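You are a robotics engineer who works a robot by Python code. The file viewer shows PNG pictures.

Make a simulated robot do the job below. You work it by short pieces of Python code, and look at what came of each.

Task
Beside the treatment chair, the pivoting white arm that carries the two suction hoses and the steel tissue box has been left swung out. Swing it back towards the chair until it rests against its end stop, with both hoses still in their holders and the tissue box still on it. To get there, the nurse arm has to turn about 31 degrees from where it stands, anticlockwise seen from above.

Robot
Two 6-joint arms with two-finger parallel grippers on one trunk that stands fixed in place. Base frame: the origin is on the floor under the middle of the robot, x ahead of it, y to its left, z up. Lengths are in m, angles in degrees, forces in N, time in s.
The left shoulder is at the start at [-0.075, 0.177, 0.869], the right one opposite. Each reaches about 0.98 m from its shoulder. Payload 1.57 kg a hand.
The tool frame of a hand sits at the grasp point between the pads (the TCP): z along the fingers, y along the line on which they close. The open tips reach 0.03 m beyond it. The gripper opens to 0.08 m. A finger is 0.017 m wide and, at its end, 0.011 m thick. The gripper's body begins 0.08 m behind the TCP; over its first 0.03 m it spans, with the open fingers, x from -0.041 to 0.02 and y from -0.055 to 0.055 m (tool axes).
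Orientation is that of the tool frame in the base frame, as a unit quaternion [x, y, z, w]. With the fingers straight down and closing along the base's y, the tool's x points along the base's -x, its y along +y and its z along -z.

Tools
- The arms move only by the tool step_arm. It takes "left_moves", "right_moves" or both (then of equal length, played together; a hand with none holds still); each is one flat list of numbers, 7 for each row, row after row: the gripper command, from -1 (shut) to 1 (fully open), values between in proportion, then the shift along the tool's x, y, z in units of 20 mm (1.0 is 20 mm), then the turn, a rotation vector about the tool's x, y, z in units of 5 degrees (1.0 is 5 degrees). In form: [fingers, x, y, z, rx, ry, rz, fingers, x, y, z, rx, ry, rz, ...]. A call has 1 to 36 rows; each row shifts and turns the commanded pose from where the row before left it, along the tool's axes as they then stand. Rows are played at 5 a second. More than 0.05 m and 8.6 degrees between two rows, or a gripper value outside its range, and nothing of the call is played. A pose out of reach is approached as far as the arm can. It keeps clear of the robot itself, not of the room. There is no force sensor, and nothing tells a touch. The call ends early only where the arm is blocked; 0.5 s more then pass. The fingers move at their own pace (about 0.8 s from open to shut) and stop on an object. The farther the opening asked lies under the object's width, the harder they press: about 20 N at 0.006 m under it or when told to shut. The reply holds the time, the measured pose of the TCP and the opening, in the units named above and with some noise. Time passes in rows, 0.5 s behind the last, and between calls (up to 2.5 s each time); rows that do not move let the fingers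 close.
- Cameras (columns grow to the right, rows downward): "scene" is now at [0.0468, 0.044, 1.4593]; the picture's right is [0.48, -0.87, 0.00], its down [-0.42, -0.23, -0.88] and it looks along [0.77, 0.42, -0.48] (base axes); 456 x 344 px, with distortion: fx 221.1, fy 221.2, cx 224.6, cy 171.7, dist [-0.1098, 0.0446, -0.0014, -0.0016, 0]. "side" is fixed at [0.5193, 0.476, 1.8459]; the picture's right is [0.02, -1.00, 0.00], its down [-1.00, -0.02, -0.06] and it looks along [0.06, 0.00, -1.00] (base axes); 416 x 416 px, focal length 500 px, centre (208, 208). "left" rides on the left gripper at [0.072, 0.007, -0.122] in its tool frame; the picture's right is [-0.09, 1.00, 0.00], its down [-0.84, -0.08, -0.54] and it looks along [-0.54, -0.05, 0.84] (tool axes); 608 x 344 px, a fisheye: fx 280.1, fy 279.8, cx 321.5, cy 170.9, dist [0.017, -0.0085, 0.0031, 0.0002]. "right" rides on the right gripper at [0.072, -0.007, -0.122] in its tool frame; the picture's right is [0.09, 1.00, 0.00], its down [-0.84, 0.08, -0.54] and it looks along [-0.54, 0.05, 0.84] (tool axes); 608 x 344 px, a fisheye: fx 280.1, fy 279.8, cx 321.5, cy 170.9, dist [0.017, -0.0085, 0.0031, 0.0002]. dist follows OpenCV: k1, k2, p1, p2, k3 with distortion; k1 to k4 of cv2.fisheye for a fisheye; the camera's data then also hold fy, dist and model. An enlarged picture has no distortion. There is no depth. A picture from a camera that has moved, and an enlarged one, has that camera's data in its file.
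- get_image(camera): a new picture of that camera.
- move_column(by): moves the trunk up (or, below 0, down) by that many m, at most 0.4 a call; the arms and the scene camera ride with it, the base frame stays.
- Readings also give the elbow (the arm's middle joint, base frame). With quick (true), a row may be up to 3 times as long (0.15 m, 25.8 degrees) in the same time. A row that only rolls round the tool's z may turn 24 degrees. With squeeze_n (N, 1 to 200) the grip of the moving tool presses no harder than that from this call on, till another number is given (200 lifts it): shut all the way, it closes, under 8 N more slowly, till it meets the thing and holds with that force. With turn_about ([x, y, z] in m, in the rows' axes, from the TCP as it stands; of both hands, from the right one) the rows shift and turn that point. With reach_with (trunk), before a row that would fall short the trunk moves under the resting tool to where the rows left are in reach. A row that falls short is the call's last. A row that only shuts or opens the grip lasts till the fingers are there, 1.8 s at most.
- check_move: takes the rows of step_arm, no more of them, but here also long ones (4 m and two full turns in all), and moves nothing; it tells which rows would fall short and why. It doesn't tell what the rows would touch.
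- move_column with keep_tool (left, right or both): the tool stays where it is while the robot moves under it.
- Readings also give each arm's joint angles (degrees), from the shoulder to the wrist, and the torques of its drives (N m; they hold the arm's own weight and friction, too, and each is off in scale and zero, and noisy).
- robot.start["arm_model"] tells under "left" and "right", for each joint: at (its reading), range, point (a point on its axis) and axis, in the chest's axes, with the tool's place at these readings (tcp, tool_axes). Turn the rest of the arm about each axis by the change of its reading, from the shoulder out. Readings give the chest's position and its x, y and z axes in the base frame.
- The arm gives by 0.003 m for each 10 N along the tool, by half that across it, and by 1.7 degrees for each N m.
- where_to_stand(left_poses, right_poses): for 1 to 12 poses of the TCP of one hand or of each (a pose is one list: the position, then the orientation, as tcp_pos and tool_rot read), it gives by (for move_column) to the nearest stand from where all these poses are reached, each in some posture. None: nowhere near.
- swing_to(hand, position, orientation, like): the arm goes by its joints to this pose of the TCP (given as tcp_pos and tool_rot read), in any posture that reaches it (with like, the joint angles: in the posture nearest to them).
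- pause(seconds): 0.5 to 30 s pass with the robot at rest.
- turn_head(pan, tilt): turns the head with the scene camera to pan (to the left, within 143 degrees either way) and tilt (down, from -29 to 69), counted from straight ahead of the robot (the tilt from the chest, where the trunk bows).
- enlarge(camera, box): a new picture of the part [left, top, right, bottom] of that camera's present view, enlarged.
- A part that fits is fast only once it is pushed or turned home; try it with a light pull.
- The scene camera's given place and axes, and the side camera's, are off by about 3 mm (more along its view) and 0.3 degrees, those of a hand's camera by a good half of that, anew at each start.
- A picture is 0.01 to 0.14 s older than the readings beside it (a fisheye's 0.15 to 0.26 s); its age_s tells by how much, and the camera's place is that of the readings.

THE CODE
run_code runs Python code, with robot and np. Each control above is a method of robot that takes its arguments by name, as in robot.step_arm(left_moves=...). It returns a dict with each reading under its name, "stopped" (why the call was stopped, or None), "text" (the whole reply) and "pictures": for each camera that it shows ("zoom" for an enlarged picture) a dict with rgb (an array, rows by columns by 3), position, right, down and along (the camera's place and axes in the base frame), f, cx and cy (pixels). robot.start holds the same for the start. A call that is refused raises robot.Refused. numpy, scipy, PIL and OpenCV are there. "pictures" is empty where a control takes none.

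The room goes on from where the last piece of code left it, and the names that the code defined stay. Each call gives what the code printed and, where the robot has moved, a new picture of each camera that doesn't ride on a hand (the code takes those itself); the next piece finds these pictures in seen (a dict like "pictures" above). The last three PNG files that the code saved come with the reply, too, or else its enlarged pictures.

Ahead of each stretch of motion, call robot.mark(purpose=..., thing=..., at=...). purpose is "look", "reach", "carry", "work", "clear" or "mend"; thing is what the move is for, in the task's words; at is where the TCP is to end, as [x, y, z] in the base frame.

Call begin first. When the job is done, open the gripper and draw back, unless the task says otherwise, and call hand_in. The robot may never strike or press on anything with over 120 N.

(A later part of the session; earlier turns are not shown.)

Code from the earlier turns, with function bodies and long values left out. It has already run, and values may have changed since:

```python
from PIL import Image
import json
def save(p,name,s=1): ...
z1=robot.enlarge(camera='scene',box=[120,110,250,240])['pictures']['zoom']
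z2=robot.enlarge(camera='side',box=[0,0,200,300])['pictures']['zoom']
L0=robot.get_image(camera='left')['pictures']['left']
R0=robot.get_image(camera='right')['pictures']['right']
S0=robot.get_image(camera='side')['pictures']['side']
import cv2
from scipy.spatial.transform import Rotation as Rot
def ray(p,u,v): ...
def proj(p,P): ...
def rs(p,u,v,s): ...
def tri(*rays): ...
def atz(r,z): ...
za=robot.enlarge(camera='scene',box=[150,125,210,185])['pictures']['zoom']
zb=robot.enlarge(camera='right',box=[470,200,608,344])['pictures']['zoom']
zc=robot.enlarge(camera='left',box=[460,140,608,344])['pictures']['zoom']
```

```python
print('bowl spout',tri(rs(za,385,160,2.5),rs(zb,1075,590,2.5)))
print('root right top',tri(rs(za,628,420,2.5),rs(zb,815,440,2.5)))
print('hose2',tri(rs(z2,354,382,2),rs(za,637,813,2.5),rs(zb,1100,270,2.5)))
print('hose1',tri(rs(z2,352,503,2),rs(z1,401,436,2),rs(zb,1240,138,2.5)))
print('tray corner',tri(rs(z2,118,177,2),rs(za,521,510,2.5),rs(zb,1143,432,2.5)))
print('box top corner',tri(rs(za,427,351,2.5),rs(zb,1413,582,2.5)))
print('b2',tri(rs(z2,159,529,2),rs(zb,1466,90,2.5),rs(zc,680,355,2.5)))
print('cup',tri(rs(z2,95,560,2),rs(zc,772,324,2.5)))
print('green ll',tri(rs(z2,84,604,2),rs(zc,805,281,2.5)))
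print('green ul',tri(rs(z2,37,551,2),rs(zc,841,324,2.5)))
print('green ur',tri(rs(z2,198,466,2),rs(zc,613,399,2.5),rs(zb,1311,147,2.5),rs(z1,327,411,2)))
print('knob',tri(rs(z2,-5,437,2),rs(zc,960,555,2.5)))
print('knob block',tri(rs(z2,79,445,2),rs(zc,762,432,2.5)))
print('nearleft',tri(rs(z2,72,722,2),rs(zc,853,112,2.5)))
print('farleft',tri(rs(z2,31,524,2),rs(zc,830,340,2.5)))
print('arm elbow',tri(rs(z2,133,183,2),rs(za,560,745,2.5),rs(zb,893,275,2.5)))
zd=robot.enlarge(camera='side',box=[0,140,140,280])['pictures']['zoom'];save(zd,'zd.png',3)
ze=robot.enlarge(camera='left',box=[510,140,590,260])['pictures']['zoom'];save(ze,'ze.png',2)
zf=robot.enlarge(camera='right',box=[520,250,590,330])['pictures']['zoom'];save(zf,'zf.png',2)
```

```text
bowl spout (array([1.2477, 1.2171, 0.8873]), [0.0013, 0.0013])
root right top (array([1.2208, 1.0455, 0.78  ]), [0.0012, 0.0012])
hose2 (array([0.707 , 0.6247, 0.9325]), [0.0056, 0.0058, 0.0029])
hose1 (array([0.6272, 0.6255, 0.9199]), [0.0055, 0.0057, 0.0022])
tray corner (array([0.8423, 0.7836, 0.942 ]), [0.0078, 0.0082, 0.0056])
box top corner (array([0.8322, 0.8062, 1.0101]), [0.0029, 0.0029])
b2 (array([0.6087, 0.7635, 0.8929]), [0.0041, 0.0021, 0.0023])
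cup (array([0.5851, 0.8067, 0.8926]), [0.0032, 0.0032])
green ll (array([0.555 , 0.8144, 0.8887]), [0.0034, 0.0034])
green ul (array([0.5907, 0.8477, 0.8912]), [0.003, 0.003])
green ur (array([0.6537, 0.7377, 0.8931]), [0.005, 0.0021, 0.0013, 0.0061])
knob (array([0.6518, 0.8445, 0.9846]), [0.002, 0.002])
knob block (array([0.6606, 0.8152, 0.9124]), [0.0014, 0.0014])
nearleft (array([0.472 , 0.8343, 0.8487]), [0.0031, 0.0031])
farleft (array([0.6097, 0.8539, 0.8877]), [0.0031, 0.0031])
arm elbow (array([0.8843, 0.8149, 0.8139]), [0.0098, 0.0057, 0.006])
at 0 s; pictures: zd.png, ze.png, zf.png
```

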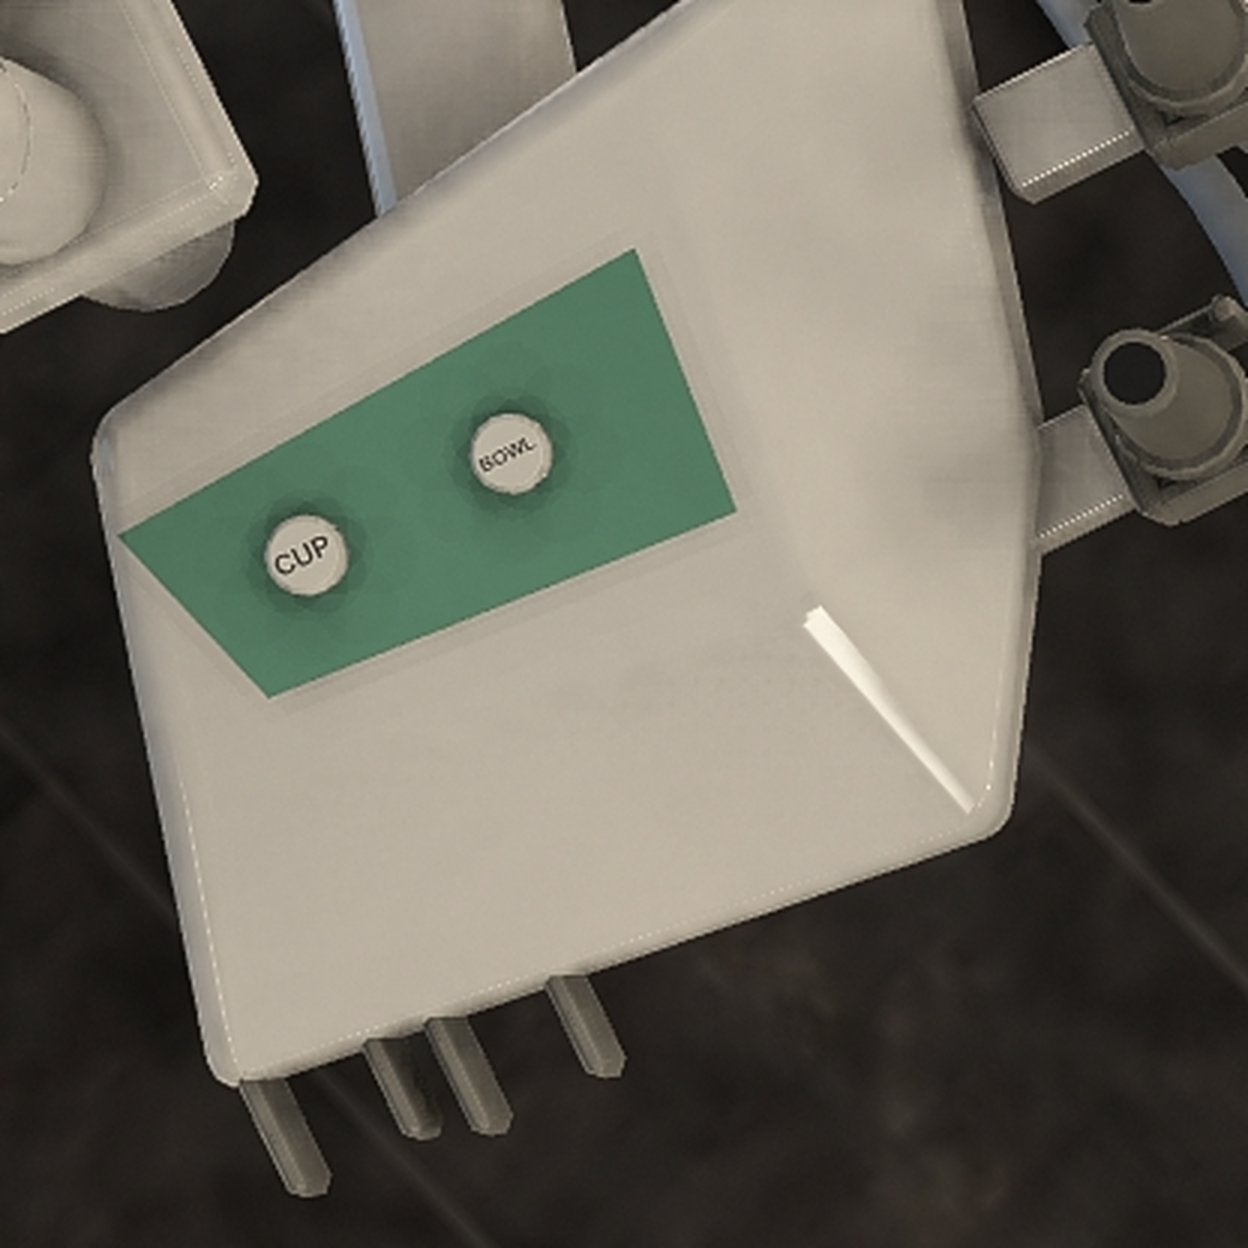

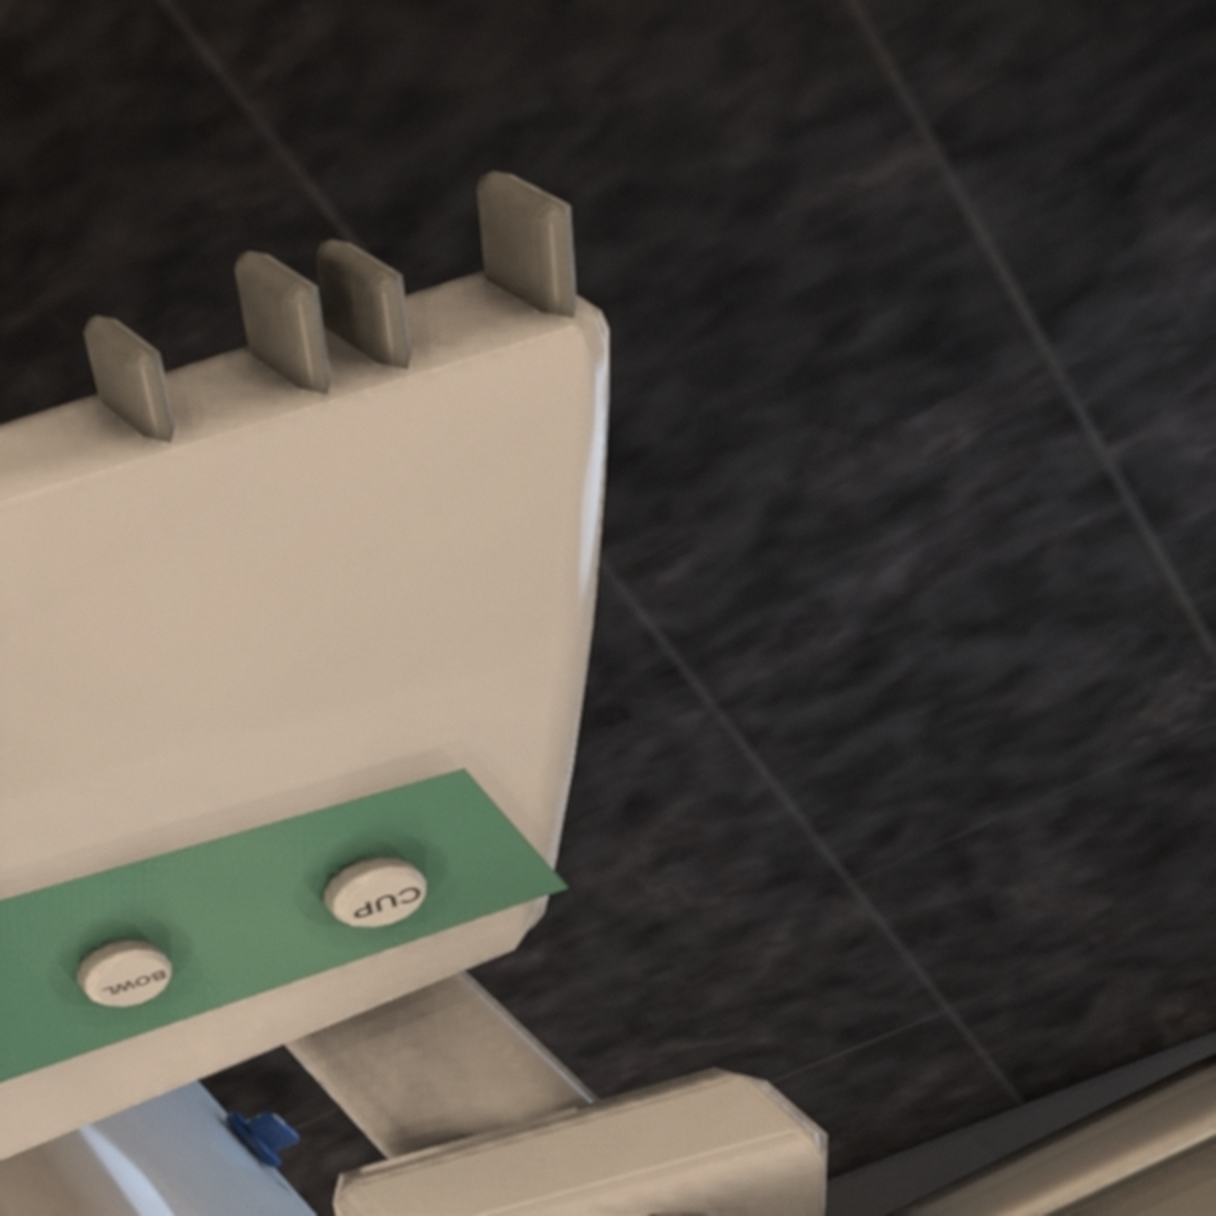

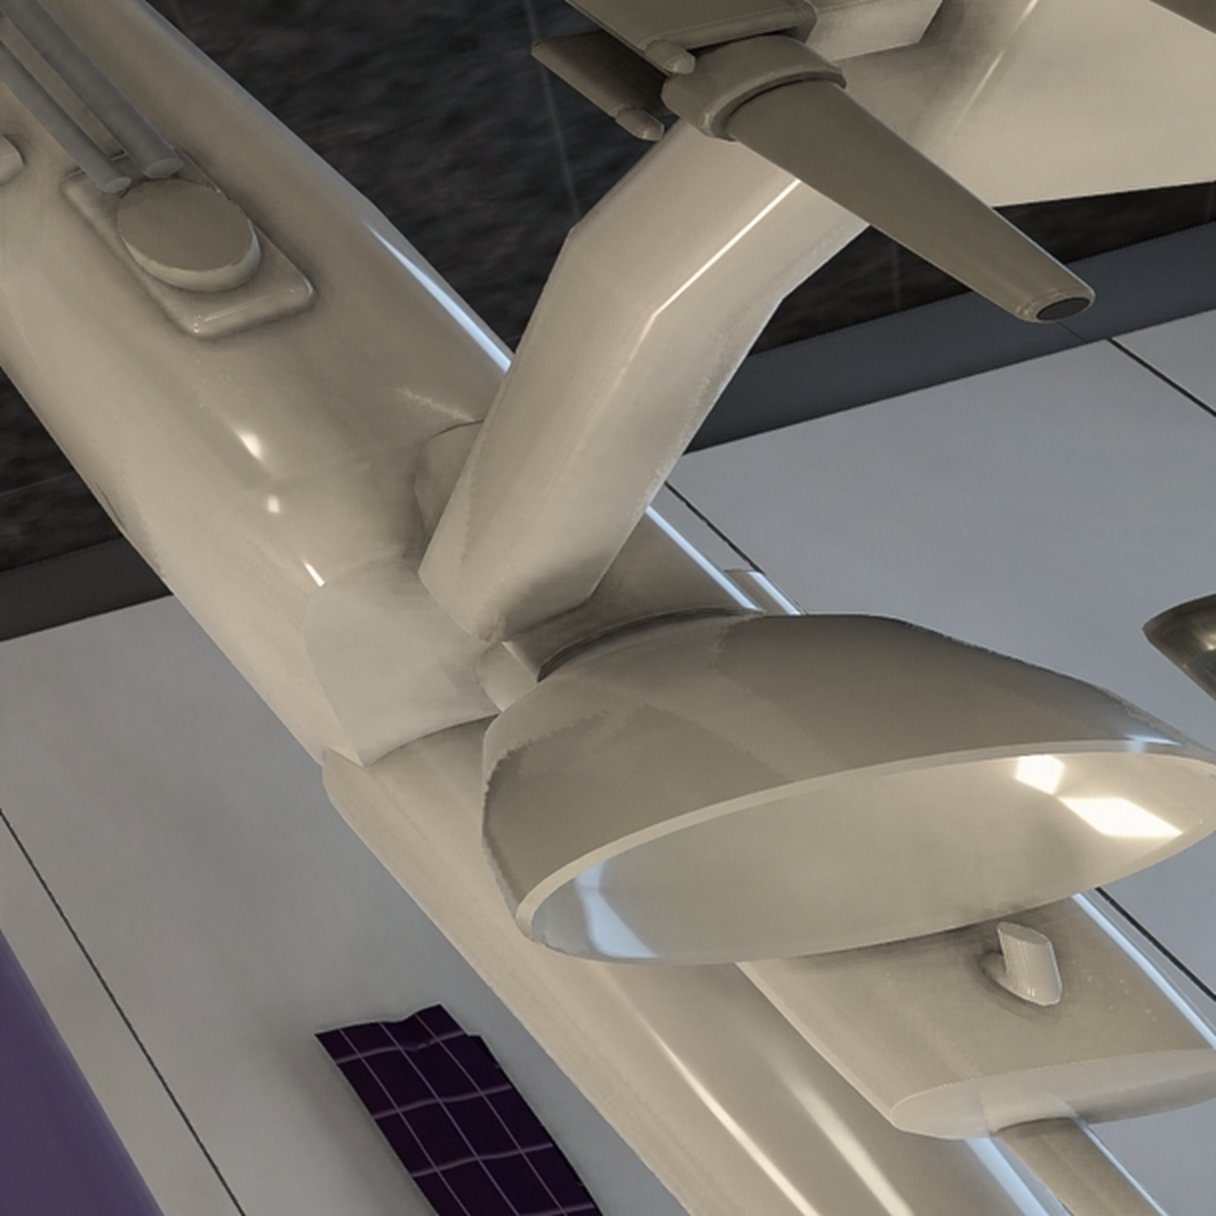

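```python
print(json.dumps(robot.start['arm_model']['left']))
print(robot.start['text'])
def ori(az,tilt,roll=0):
    # fingers down, tilted forward by tilt, to azimuth az
    return Rot.from_euler('z',az,degrees=True)*Rot.from_euler('y',-tilt,degrees=True)*Rot.from_quat([0,1,0,0])*Rot.from_euler('z',roll,degrees=True)
print(ori(0,45).as_matrix().round(2))
piv=np.array([1.18,1.08,0])
def rotp(P,a,piv=piv):
    return piv+Rot.from_euler('z',a,degrees=True).apply(np.array(P)-piv)
for tilt in (0,20,35,50,65,80):
  for az in (8,25,45):
    poses=[list(rotp([0.51,0.875,0.85],0))+list(ori(az,tilt).as_quat())]
    poses2=poses+[list(rotp([0.51,0.855,0.85],a))+list(ori(az+(39-az)*a/31,tilt).as_quat()) for a in (15,33)]
    r=robot.where_to_stand(left_poses=[[float(x) for x in p] for p in poses2])
    print(tilt,az,r['text'])
```

```text
{"at": [41.02, 2.93, 0.0, 71.69, 7.54, 81.39, -41.56], "range": [[-129.0, 129.0], [-52.0, 84.0], [0.0, 0.0], [28.0, 167.0], [-164.0, 164.0], [-115.0, 115.0], [-172.0, 172.0]], "point": [[0.03, 0.1766, -0.1619], [0.03, 0.1766, 0.0], [0.034, 0.18, 0.1028], [0.0432, 0.1881, 0.3428], [0.2702, 0.3855, 0.4423], [0.3456, 0.4511, 0.4423], [0.3585, 0.4511, 0.3786]], "axis": [[0.0, 0.0, 1.0], [0.0, 0.0, 0.0], [0.0, 0.0, 0.0], [0.0, 0.0, 0.0], [-0.7545, -0.6563, 0.0], [-0.6506, 0.748, -0.1312], [-0.1981, -0.0004, 0.9802]], "slides": [false, false, false, false, false, false, false], "tcp": [0.3892, 0.4512, 0.2266], "tool_axes": [[-0.9802, -0.0004, -0.1981], [-0.0005, 1.0, 0.0003], [0.1981, 0.0004, -0.9802]]}
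time_s: 0.0
left_tcp_pos: [0.3214, 0.4514, 1.0194]
left_tool_rot: [0.0, 1.0, 0.0, 0.0]
left_width: 0.0799
left_joint angles: [41.0, 2.9, 0.0, 71.7, 7.5, 81.4, -41.6]
left_joint torques: [0.64, -12.6, -0.81, -11.73, -0.08, -0.09, -0.11]
left_elbow: [0.0038, 0.1858, 1.2022]
right_tcp_pos: [0.4926, 0.0319, 1.0217]
right_tool_rot: [0.001, 1.0, 0.0, 0.0]
right_width: 0.0801
right_joint angles: [-23.2, 28.2, 0.0, 56.6, -4.6, 79.5, 23.6]
right_joint torques: [-1.8, -20.49, -1.4, -10.47, 0.42, -0.12, 0.32]
right_elbow: [0.1296, -0.1112, 1.1366]
trunk travel left (down, up): [-0.15, 0.178]
chest position: [-0.1041, -0.0004, 0.8754]
chest axes: [[0.9802, 0.0004, -0.198], [-0.0004, 1.0, 0.0], [0.198, 0.0001, 0.9802]]
head pan, tilt: [28.9, 28.8]
[[-0.71  0.    0.71]
 [ 0.    1.    0.  ]
 [-0.71  0.   -0.71]]
0 8 by: None
0 25 by: None
0 45 by: None
20 8 by: None
20 25 by: None
20 45 by: None
35 8 by: None
35 25 by: None
35 45 by: None
50 8 by: None
50 25 by: None
50 45 by: None
65 8 by: None
65 25 by: None
65 45 by: 0.1
80 8 by: None
80 25 by: 0.1
80 45 by: 0.1
at 0 s; pictures: scene, side
```

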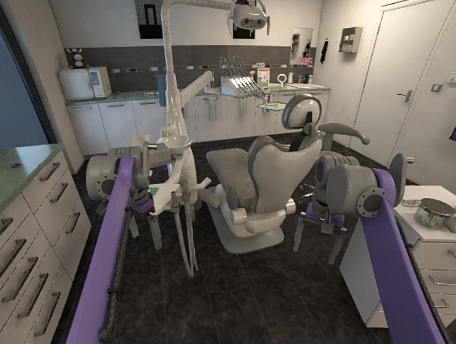

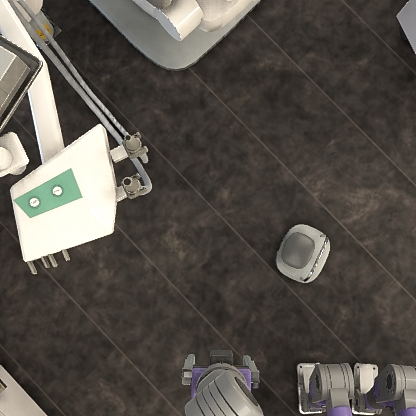

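```python
def pose(P,R): return [float(x) for x in list(P)+list(R.as_quat())]
def rows_between(P0,R0,P1,R1,g,n=1):
    rows=[];P=np.array(P0,float);R=R0
    dR=(R0.inv()*R1).as_rotvec()
    for i in range(1,n+1):
        Pn=np.array(P0)+(np.array(P1)-np.array(P0))*i/n;Rn=R0*Rot.from_rotvec(dR*i/n)
        rows+= [g]+list(R.inv().apply(Pn-P)/0.02)+list(np.degrees((R.inv()*Rn).as_rotvec())/5)
        P,R=Pn,Rn
    return [float(x) for x in rows]
Pc=np.array(robot.start['left_tcp_pos']);Rc=Rot.from_quat(robot.start['left_tool_rot'])
for P,az,t in [([0.48,0.865,0.84],10,80),([0.48,0.865,0.84],20,80),([0.48,0.865,0.84],30,80),([0.48,0.865,0.84],45,55),([0.48,0.865,0.84],45,70),([0.73,0.50,0.84],40,80),([0.73,0.50,0.84],40,55)]:
    r=robot.check_move(left_moves=rows_between(Pc,Rc,P,ori(az,t),-1,1))
    print(P,az,t,r['text'],'|',robot.where_to_stand(left_poses=[pose(P,ori(az,t))])['text'])
```

```text
[0.48, 0.865, 0.84] 10 80 every row is in reach | by: None
[0.48, 0.865, 0.84] 20 80 every row is in reach | by: 0.0
[0.48, 0.865, 0.84] 30 80 every row is in reach | by: 0.0
[0.48, 0.865, 0.84] 45 55 every row is in reach | by: 0.1
[0.48, 0.865, 0.84] 45 70 every row is in reach | by: 0.1
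[0.73, 0.5, 0.84] 40 80 every row is in reach | by: 0.0
[0.73, 0.5, 0.84] 40 55 every row is in reach | by: 0.1
at 0 s; pictures: scene, side
```

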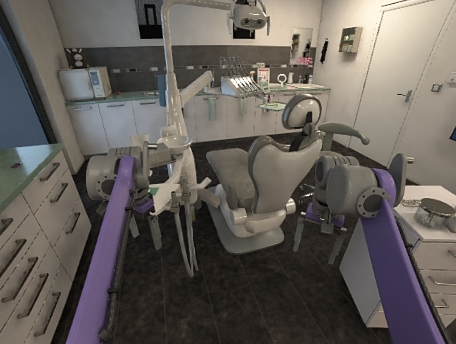

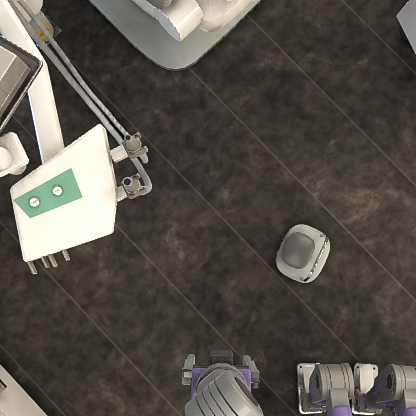

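```python
SC=robot.start['pictures']['scene']
for z in (0.85,0.9,0.95):
    print(z,'counter corner',atz(rs(SC,188,432,3),z),'edge',atz(rs(SC,0,635,3),z))
print('cab bottom',atz(rs(SC,274,680,3),0.1),atz(rs(L0,1447,300,2.5),0.1),tri(rs(SC,274,680,3),rs(L0,1447,300,2.5)),atz(rs(S0,0,1097,3),0.1),atz(rs(S0,135,1248,3),0.1))
for t in (45,55,65,75):
  for az in (8,15,22):
    out=[]
    for P in ([0.485,0.86,0.845],[0.485,0.88,0.845],[0.485,0.90,0.845],[0.75,0.50,0.845],[0.77,0.50,0.845]):
        a=az if P[0]<.6 else az+31
        r=robot.check_move(left_moves=rows_between(Pc,Rc,P,ori(a,t),-1,1))
        out.append('ok' if 'every row' in r['text'] else r['text'][:70])
    print(t,az,out)
print(r)
```

```text
0.85 counter corner [0.7964 1.9243 0.85  ] edge [0.1963 1.288  0.85  ]
0.9 counter corner [0.7349 1.77   0.9   ] edge [0.184  1.1859 0.9   ]
0.95 counter corner [0.6734 1.6157 0.95  ] edge [0.1718 1.0838 0.95  ]
cab bottom [0.7265 1.8003 0.1   ] [0.7184 1.8024 0.1   ] (array([0.6439, 1.5875, 0.2657]), [0.0008, 0.0008]) [0.072  1.1823 0.1   ] [-0.0937  1.0215  0.1   ]
45 8 ['left hand would fall short: row 1 (row 1: the arm is stretched; short ', 'left hand would fall short: row 1 (row 1: the arm is stretched; short ', 'left hand would fall short: row 1 (row 1: the arm is stretched; short ', 'ok', 'left hand would fall short: row 1 (row 1: the arm is stretched; short ']
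45 15 ['left hand would fall short: row 1 (row 1: the arm is stretched; short ', 'left hand would fall short: row 1 (row 1: the arm is stretched; short ', 'left hand would fall short: row 1 (row 1: the arm is stretched; short ', 'left hand would fall short: row 1 (row 1: the arm is stretched; short ', 'left hand would fall short: row 1 (row 1: the arm is stretched; short ']
45 22 ['left hand would fall short: row 1 (row 1: the arm is stretched; short ', 'left hand would fall short: row 1 (row 1: the arm is stretched; short ', 'left hand would fall short: row 1 (row 1: the arm is stretched; short ', 'left hand would fall short: row 1 (row 1: the arm is stretched; short ', 'left hand would fall short: row 1 (row 1: the arm is stretched; short ']
55 8 ['left hand would fall short: row 1 (row 1: the arm is stretched; short ', 'left hand would fall short: row 1 (row 1: the arm is stretched; short ', 'left hand would fall short: row 1 (row 1: the arm is stretched; short ', 'ok', 'ok']
55 15 ['ok', 'left hand would fall short: row 1 (row 1: the arm is stretched; short ', 'left hand would fall short: row 1 (row 1: the arm is stretched; short ', 'ok', 'ok']
55 22 ['ok', 'ok', 'left hand would fall short: row 1 (row 1: the arm is stretched; short ', 'ok', 'left hand would fall short: row 1 (row 1: the arm is stretched; short ']
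65 8 ['ok', 'left hand would fall short: row 1 (row 1: the arm is stretched; short ', 'left hand would fall short: row 1 (row 1: the arm is stretched; short ', 'ok', 'ok']
65 15 ['ok', 'ok', 'left hand would fall short: row 1 (row 1: the arm is stretched; short ', 'ok', 'ok']
65 22 ['ok', 'ok', 'ok', 'ok', 'ok']
75 8 ['ok', 'ok', 'left hand would fall short: row 1 (row 1: the arm is stretched; short ', 'ok', 'ok']
75 15 ['ok', 'ok', 'ok', 'ok', 'ok']
75 22 ['ok', 'ok', 'ok', 'ok', 'ok']
{'stopped': None, 'text': 'every row is in reach', 'every row is in reach': '', 'pictures': {}}
at 0 s; pictures: scene, side
```

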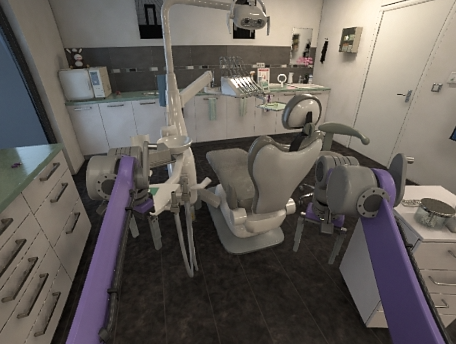

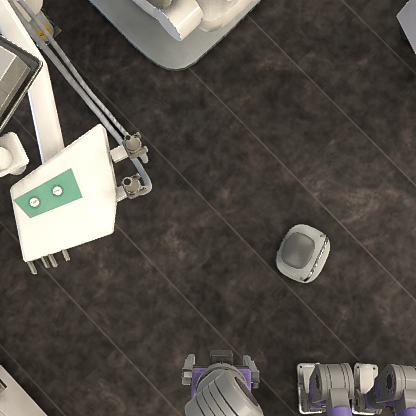

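```python
def mkrows(P0,R0,poses,g):
    rows=[];P=np.array(P0,float);R=R0
    gs=g if hasattr(g,'__len__') else [g]*len(poses)
    for (Pn,Rn),gg in zip(poses,gs):
        Pn=np.array(Pn,float)
        rows+=[gg]+list(R.inv().apply(Pn-P)/0.02)+list(np.degrees((R.inv()*Rn).as_rotvec())/5)
        P,R=Pn,Rn
    return [float(x) for x in rows]
def bez(pts,t):
    pts=[np.array(p,float) for p in pts]
    while len(pts)>1: pts=[a+(b-a)*t for a,b in zip(pts[:-1],pts[1:])]
    return pts[0]
def slerp(R0,R1,t): return R0*Rot.from_rotvec((R0.inv()*R1).as_rotvec()*t)
R1=ori(17,65);P1=np.array([0.415,0.852,0.875])
N=18
ts=[(1-np.cos(np.pi*i/N))/2 for i in range(1,N+1)]
path=[(bez([Pc,[0.33,0.66,0.98],[0.35,0.82,0.91],P1],t),slerp(Rc,R1,t)) for t in ts]
rows=mkrows(Pc,Rc,path,[max(-1,1-2*(i+1)/10) for i in range(N)])
A=np.array(rows).reshape(-1,7);print(np.linalg.norm(A[:,1:4],axis=1).max()*.02,np.linalg.norm(A[:,4:],axis=1).max()*5)
ck=robot.check_move(left_moves=rows);print(ck['text'])
if 'every row' in ck['text']:
    robot.mark(purpose='reach',thing='nurse arm',at=[float(x) for x in P1])
    r=robot.step_arm(left_moves=rows);print(r['text'])
    Pcmd,Rcmd=P1,R1
    L1=robot.get_image(camera='left')['pictures']['left'];save(L1,'l.png',2.5)
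    z3=robot.enlarge(camera='side',box=[0,140,200,340])['pictures']['zoom'];save(z3,'z3.png',3)
    z4=robot.enlarge(camera='scene',box=[110,150,220,240])['pictures']['zoom'];save(z4,'z4.png',2.5)
```

```text
0.04329196280682389 5.812855641674675
every row is in reach
time_s: 4.0
left_tcp_pos: [0.4162, 0.8516, 0.8749]
left_tool_rot: [-0.123, 0.835, 0.08, 0.53]
left_width: 0.0001
left_joint angles: [66.0, 50.3, 0.0, 101.2, 71.7, 51.6, -75.2]
left_joint torques: [3.75, -24.24, -0.77, -12.06, 0.55, -0.39, -0.1]
left_elbow: [0.0745, 0.417, 1.0641]
right_tcp_pos: [0.4927, 0.032, 1.0216]
right_tool_rot: [0.001, 1.0, 0.0, 0.0]
right_width: 0.0801
right_joint angles: [-23.3, 28.2, 0.0, 56.6, -4.6, 79.5, 23.6]
right_joint torques: [-1.98, -20.35, -2.01, -10.86, 0.4, -0.31, 0.25]
right_elbow: [0.1296, -0.1112, 1.1366]
left joints allow a turn about the tool's z of: [90.0, -240.0]
trunk travel left (down, up): [-0.15, 0.178]
chest position: [-0.104, -0.0003, 0.8754]
chest axes: [[0.9802, 0.0, -0.198], [0.0, 1.0, -0.0002], [0.198, 0.0002, 0.9802]]
head pan, tilt: [28.9, 28.8]
at 4 s; pictures: scene, side, l.png, z3.png, z4.png
```

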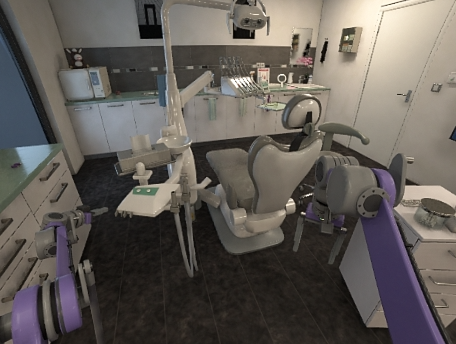

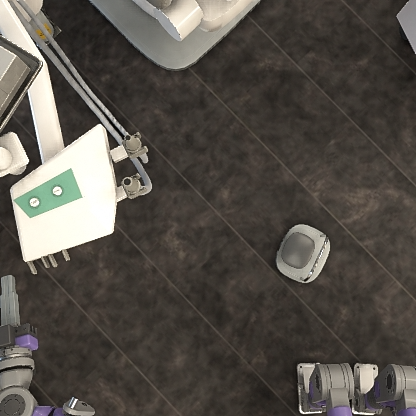

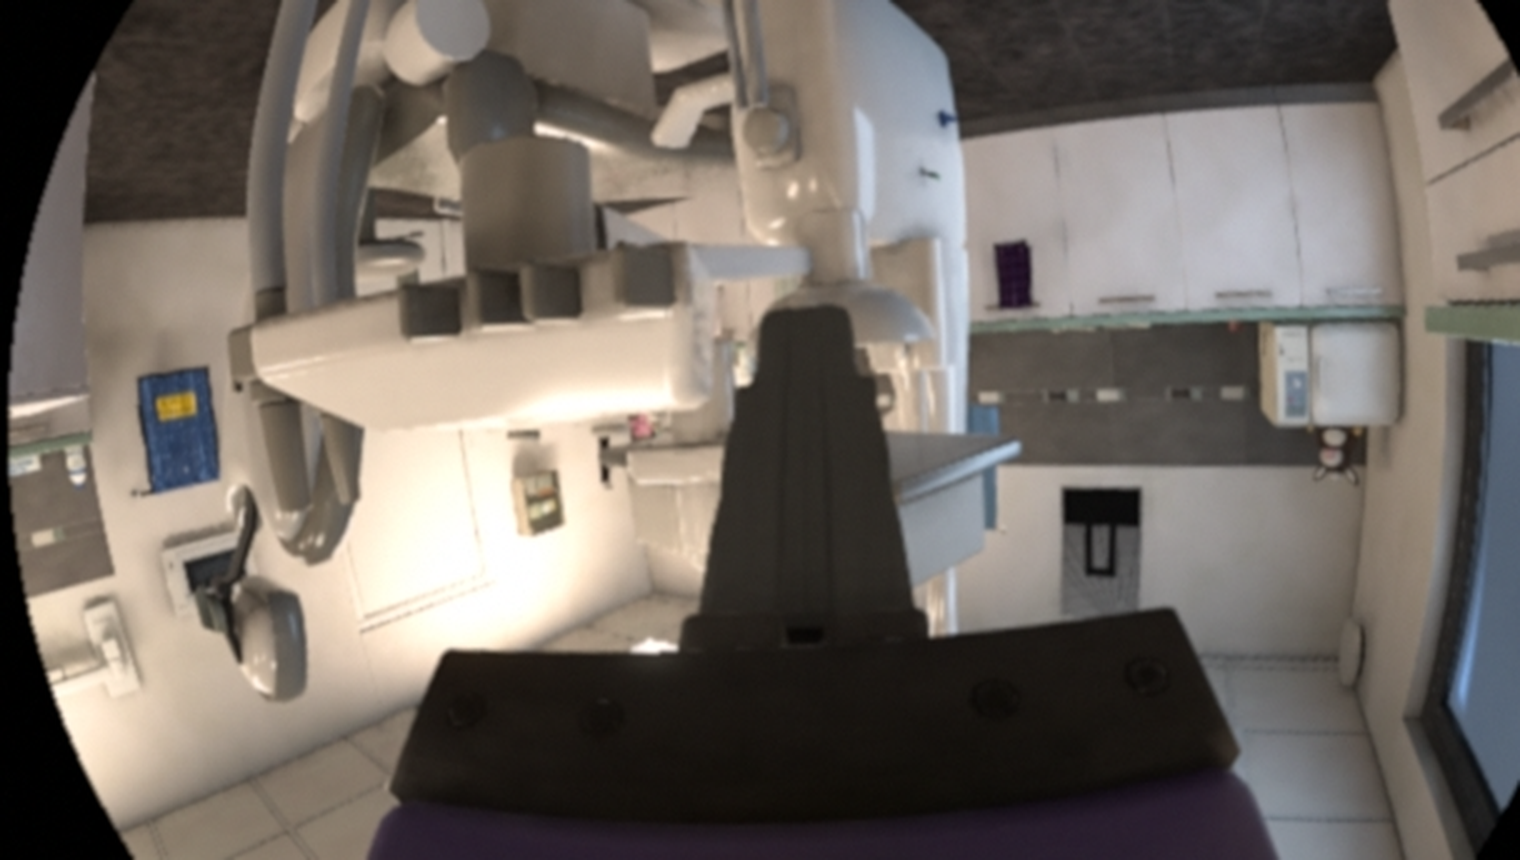

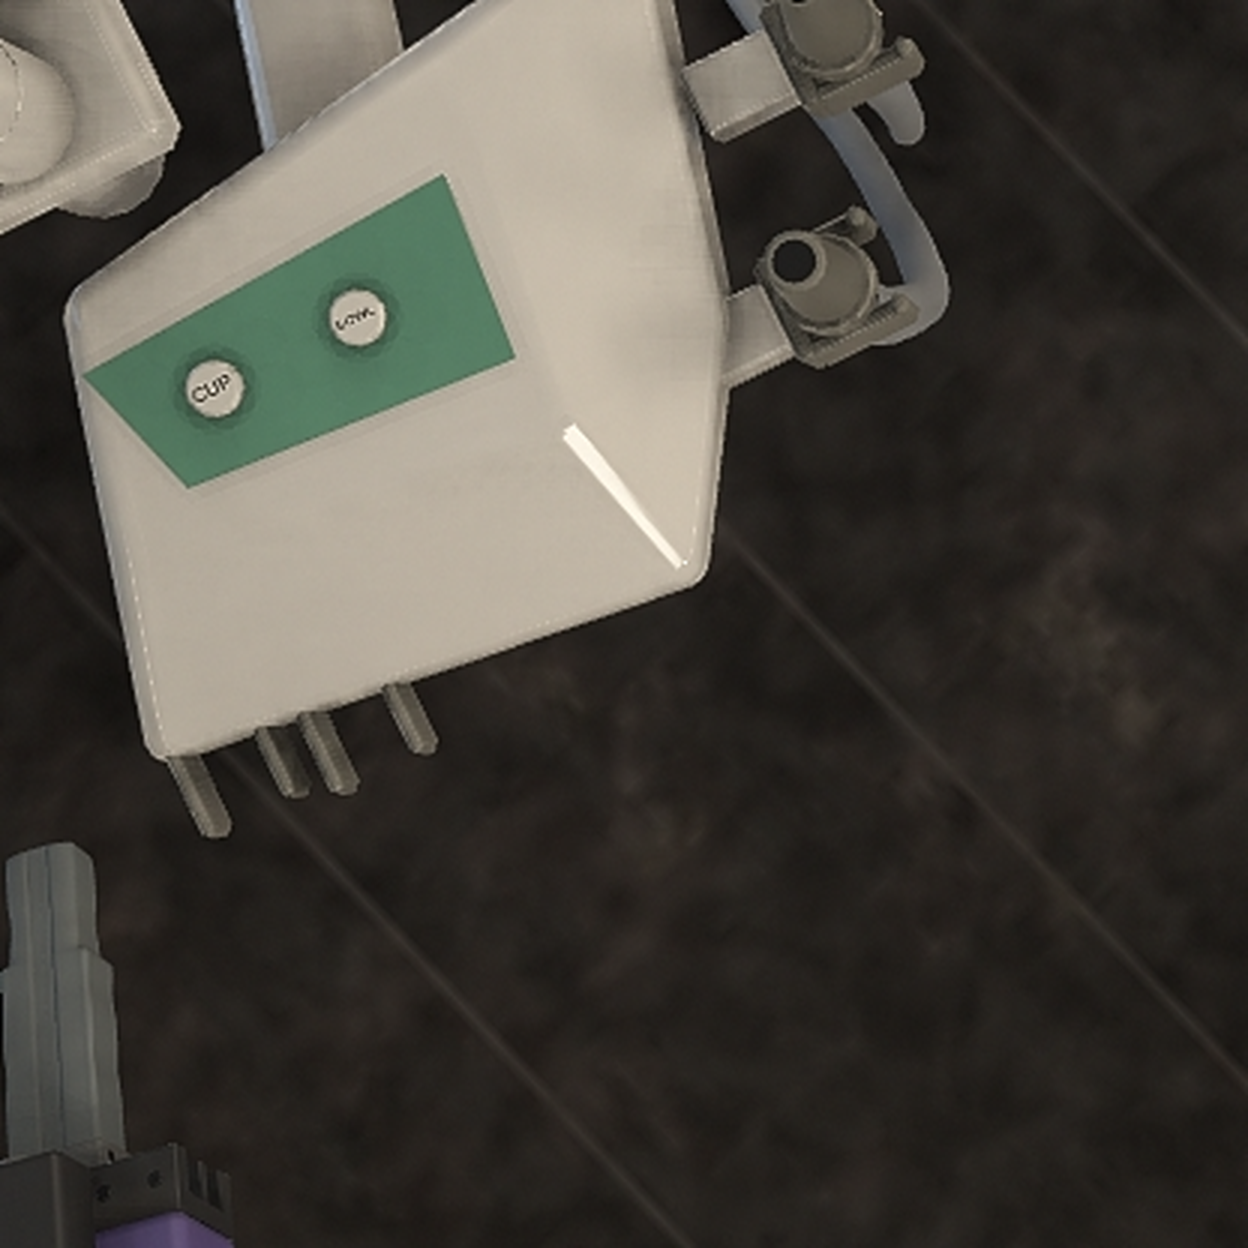

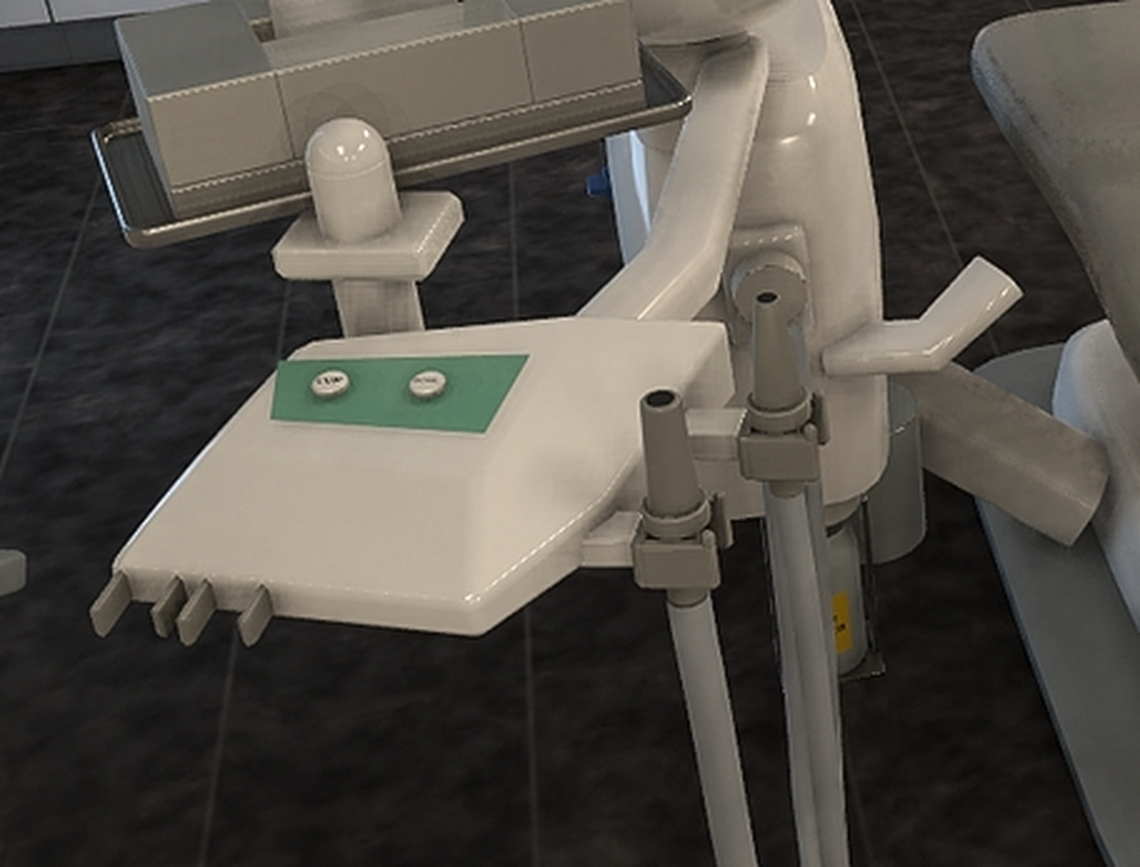

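```python
z5=robot.enlarge(camera='left',box=[230,60,370,180])['pictures']['zoom'];save(z5,'z5.png',2.2)
z6=robot.enlarge(camera='scene',box=[155,150,195,190])['pictures']['zoom'];save(z6,'z6.png',2.5)
Z0box=robot.enlarge(camera='scene',box=[105,125,185,185])['pictures']['zoom'];save(Z0box,'z7.png',2.5)
print('fingertip',tri(rs(z3,52,845,3),rs(z4,24,560,2.5)), P1+R1.apply([-0.008,0,0.03]))
print('corner top',tri(rs(z3,150,750,3),rs(z4,115,568,2.5),rs(zc,853,112,2.5),rs(L1,690,310,2.5)))
```

```text
fingertip (array([0.4467, 0.8573, 0.8679]), [0.0076, 0.0076]) [0.44423441 0.86093786 0.86957191]
corner top (array([0.4753, 0.8366, 0.8494]), [0.0062, 0.0063, 0.0038, 0.0034])
at 4 s; pictures: z5.png, z6.png, z7.png
```

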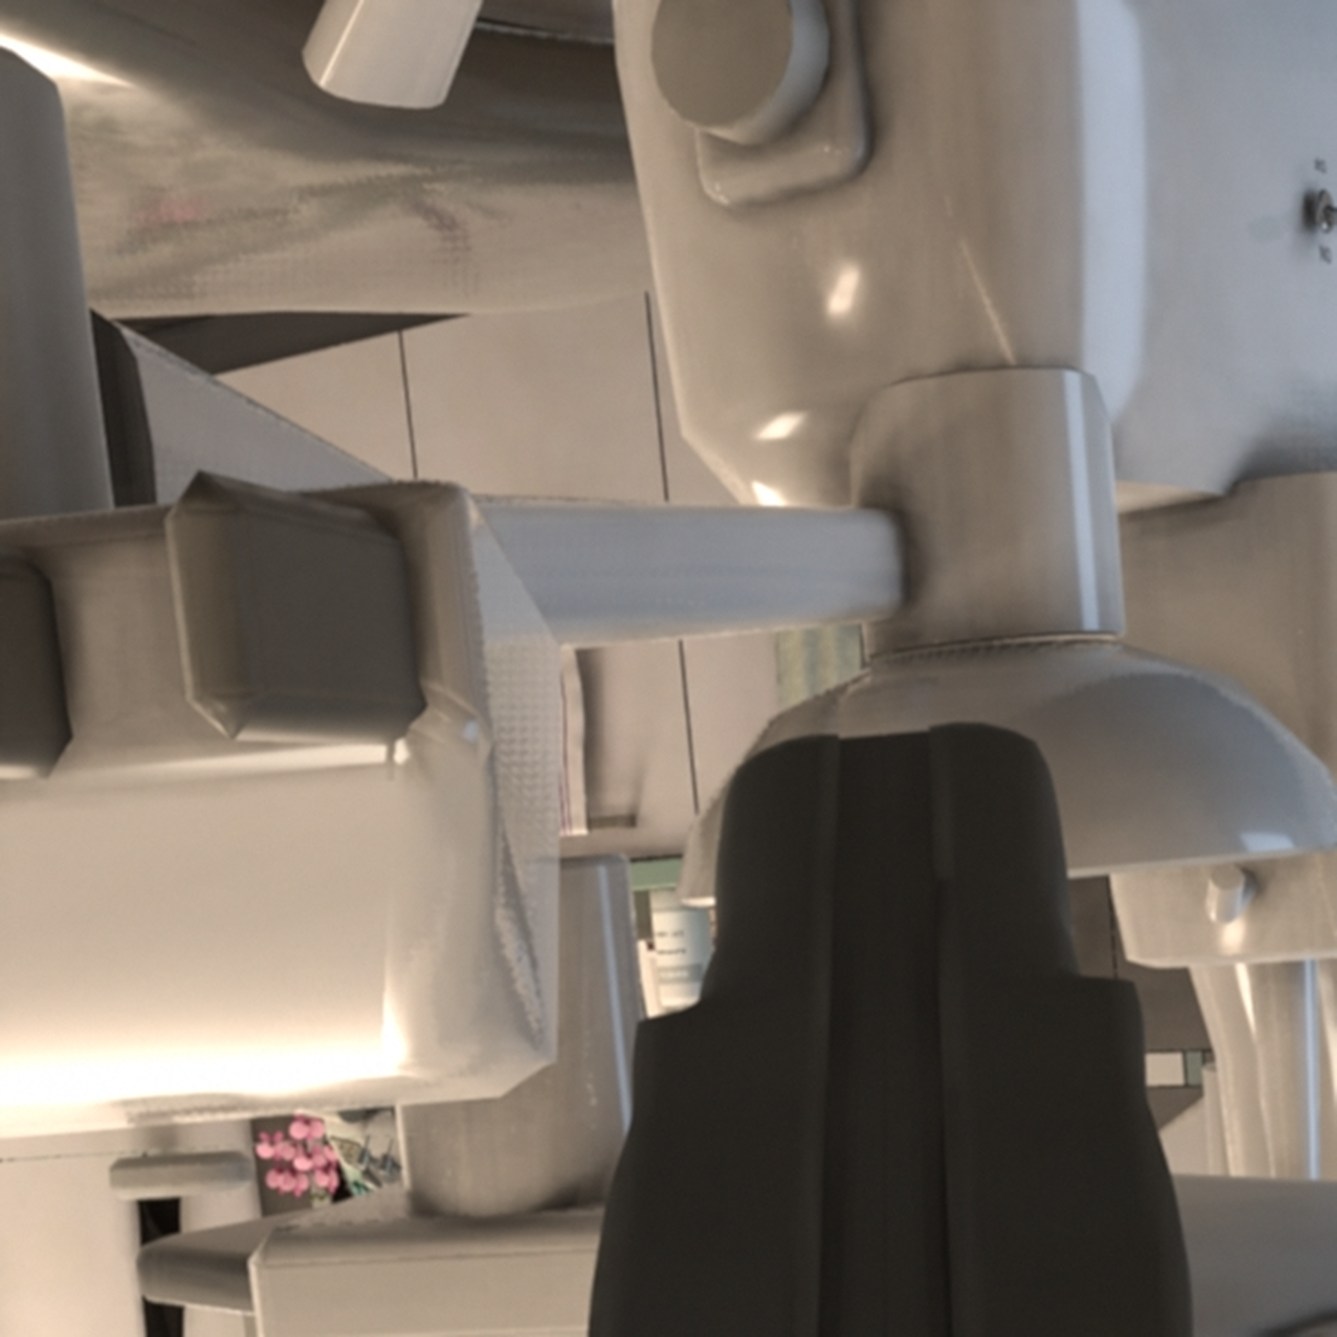

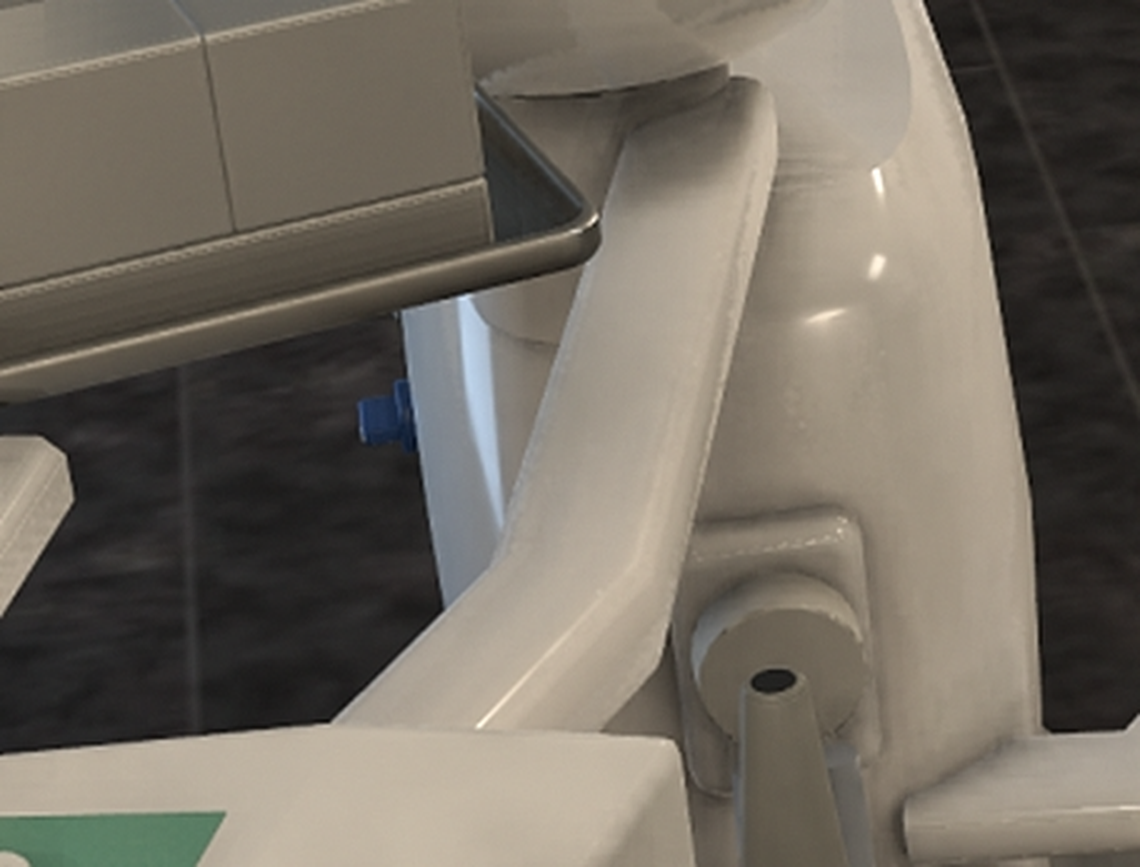

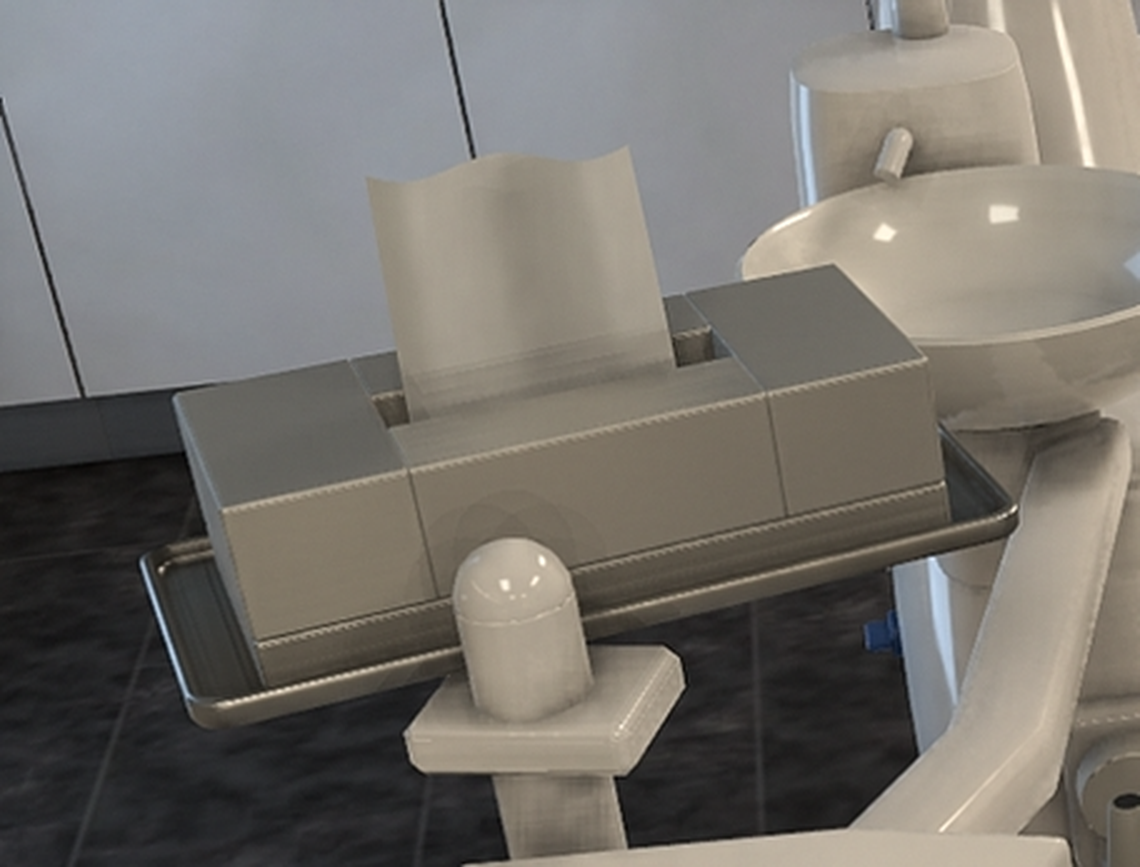

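```python
print('post top',tri(rs(z5,992,655,2.2),rs(zf,650,650,2),rs(z6,597,60,2.5)))
print('corner top',tri(rs(z3,148,745,3),rs(z5,485,745,2.2),rs(ze,605,330,2)))
print('corner top LL',tri(rs(z5,485,745,2.2),rs(ze,605,330,2)))
print('prong tip top',tri(rs(z5,235,738,2.2),rs(ze,562,203,2)), tri(rs(z5,235,738,2.2),rs(z3,218,835,3)))
print('far left',tri(rs(z5,556,1055,2.2),rs(ze,547,905,2)),tri(rs(z5,556,1055,2.2),rs(z3,65,315,3)))
o,d=rs(z5,470,492,2.2);print('corner bottom',o+d*(0.475-o[0])/d[0])
o,d=rs(z5,560,640,2.2);print('far bottom',o+d*(0.61-o[0])/d[0])
```

```text
post top (array([1.1978, 1.1051, 0.7903]), [0.0084, 0.0036, 0.0074])
corner top (array([0.4749, 0.8383, 0.8509]), [0.0038, 0.0022, 0.0053])
corner top LL (array([0.4797, 0.8389, 0.8495]), [0.0029, 0.0029])
prong tip top (array([0.4505, 0.8189, 0.8485]), [0.0039, 0.0039]) (array([0.4436, 0.8192, 0.8513]), [0.0022, 0.0022])
far left (array([0.6077, 0.8574, 0.8848]), [0.0024, 0.0024]) (array([0.6048, 0.8585, 0.8864]), [0.0002, 0.0002])
corner bottom [0.475      0.84111652 0.83291471]
far bottom [0.61       0.86544327 0.83251822]
at 4 s; pictures: none, as the robot has not moved
```

```python
from scipy import ndimage as ndi
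piv=np.array([1.198,1.105,0])
def rotp(P,a): return piv+Rot.from_euler('z',a,degrees=True).apply(np.array(P)-piv)
def green(p):
    hsv=cv2.cvtColor(p['rgb'].astype(np.uint8),cv2.COLOR_RGB2HSV)
    m=(hsv[...,0]>55)&(hsv[...,0]<95)&(hsv[...,1]>50)&(hsv[...,2]>50)
    lab,n=ndi.label(m);k=np.argmax(ndi.sum(m,lab,range(1,n+1)))+1
    return ndi.binary_fill_holes(lab==k)
def measure(name=None):
    p=robot.get_image(camera='side')['pictures']['side']
    v,u=ndi.center_of_mass(green(p))
    u0=int(np.clip(u-50,0,316));v0=int(np.clip(v-50,0,316))
    z=robot.enlarge(camera='side',box=[u0,v0,u0+100,v0+100])['pictures']['zoom']
    m=green(z);vs,us=np.nonzero(m)
    d=np.outer((us-z['cx'])/z['f'],z['right'])+np.outer((vs-z['cy'])/z['f'],z['down'])+z['along']
    W=z['position']+d*((0.891-z['position'][2])/d[:,2])[:,None]
    c=W.mean(0);w,V=np.linalg.eigh(np.cov(W[:,:2].T));ax=V[:,1]
    if name: save(z,name,2)
    return c,np.degrees(np.arctan2(ax[1],ax[0]))%180,np.degrees(np.arctan2(c[1]-piv[1],c[0]-piv[0]))%360
M0=measure();print(M0,measure())
Pk=np.array([0.4715,0.8515,0.847])
def arc(a): return rotp(Pk,a),ori(17+a,65)
Pend,Rend=arc(0.6)
N=12
ts=[(1-np.cos(np.pi*i/N))/2 for i in range(1,N+1)]
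path=[(bez([Pcmd,[0.445,0.866,0.858],[0.462,0.872,0.847],[0.466,0.866,0.847],Pend],t),slerp(Rcmd,Rend,t)) for t in ts]
print(np.array([p for p,_ in path]).round(4))
rows=mkrows(Pcmd,Rcmd,path,-1)
full=rows+mkrows(Pend,Rend,[arc(a) for a in np.arange(2,35,1.5)],-1)
ck=robot.check_move(left_moves=full);print(ck['text'])
def show(r):
    print({k:r[k] for k in ('stopped','time_s','left_tcp_pos','left_tool_rot','left_joint angles','left_joint torques')})
    print('err mm',((np.array(r['left_tcp_pos'])-Pcmd)*1000).round(1),'rot err',np.degrees((Rot.from_quat(r['left_tool_rot'])*Rcmd.inv()).as_rotvec()).round(2))
if 'every row' in ck['text']:
    robot.mark(purpose='reach',thing='nurse arm',at=[float(x) for x in Pend])
    r=robot.step_arm(left_moves=rows);Pcmd,Rcmd=Pend,Rend;show(r)
    M=measure();print(M,M[1]-M0[1],M[2]-M0[2])
    z3=robot.enlarge(camera='side',box=[0,200,120,320])['pictures']['zoom'];save(z3,'z3.png',2)
    z5=robot.enlarge(camera='left',box=[230,60,370,180])['pictures']['zoom'];save(z5,'z5.png',1.5)
```

```text
(array([0.59726256, 0.77947909, 0.891     ]), np.float64(115.84345180508903), np.float64(208.4518845061253)) (array([0.59726102, 0.77947421, 0.891     ]), np.float64(115.84828006149085), np.float64(208.45218331765554))
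[[0.417  0.8529 0.8739]
 [0.4227 0.8555 0.8706]
 [0.4309 0.8591 0.8659]
 [0.4402 0.8627 0.8605]
 [0.4491 0.8653 0.8555]
 [0.4566 0.866  0.8515]
 [0.4623 0.8642 0.8489]
 [0.4666 0.8602 0.8476]
 [0.4697 0.8548 0.8471]
 [0.4721 0.8494 0.847 ]
 [0.4736 0.8454 0.847 ]
 [0.4742 0.8439 0.847 ]]
every row is in reach
{'stopped': None, 'time_s': 6.6, 'left_tcp_pos': [0.4739, 0.8461, 0.8474], 'left_tool_rot': [-0.127, 0.835, 0.083, 0.529], 'left_joint angles': [60.9, 55.7, 0.0, 99.3, 70.1, 46.3, -72.6], 'left_joint torques': [0.71, -25.29, -0.74, -11.01, 0.29, 0.68, -0.13]}
err mm [-0.3  2.2  0.4] rot err [ 0.16  0.31 -0.15]
(array([0.59905456, 0.77582054, 0.891     ]), np.float64(116.20434323241638), np.float64(208.79312481283236)) 0.3608914273273456 0.34124030670704997
at 7 s; pictures: scene, side, z3.png, z5.png
```

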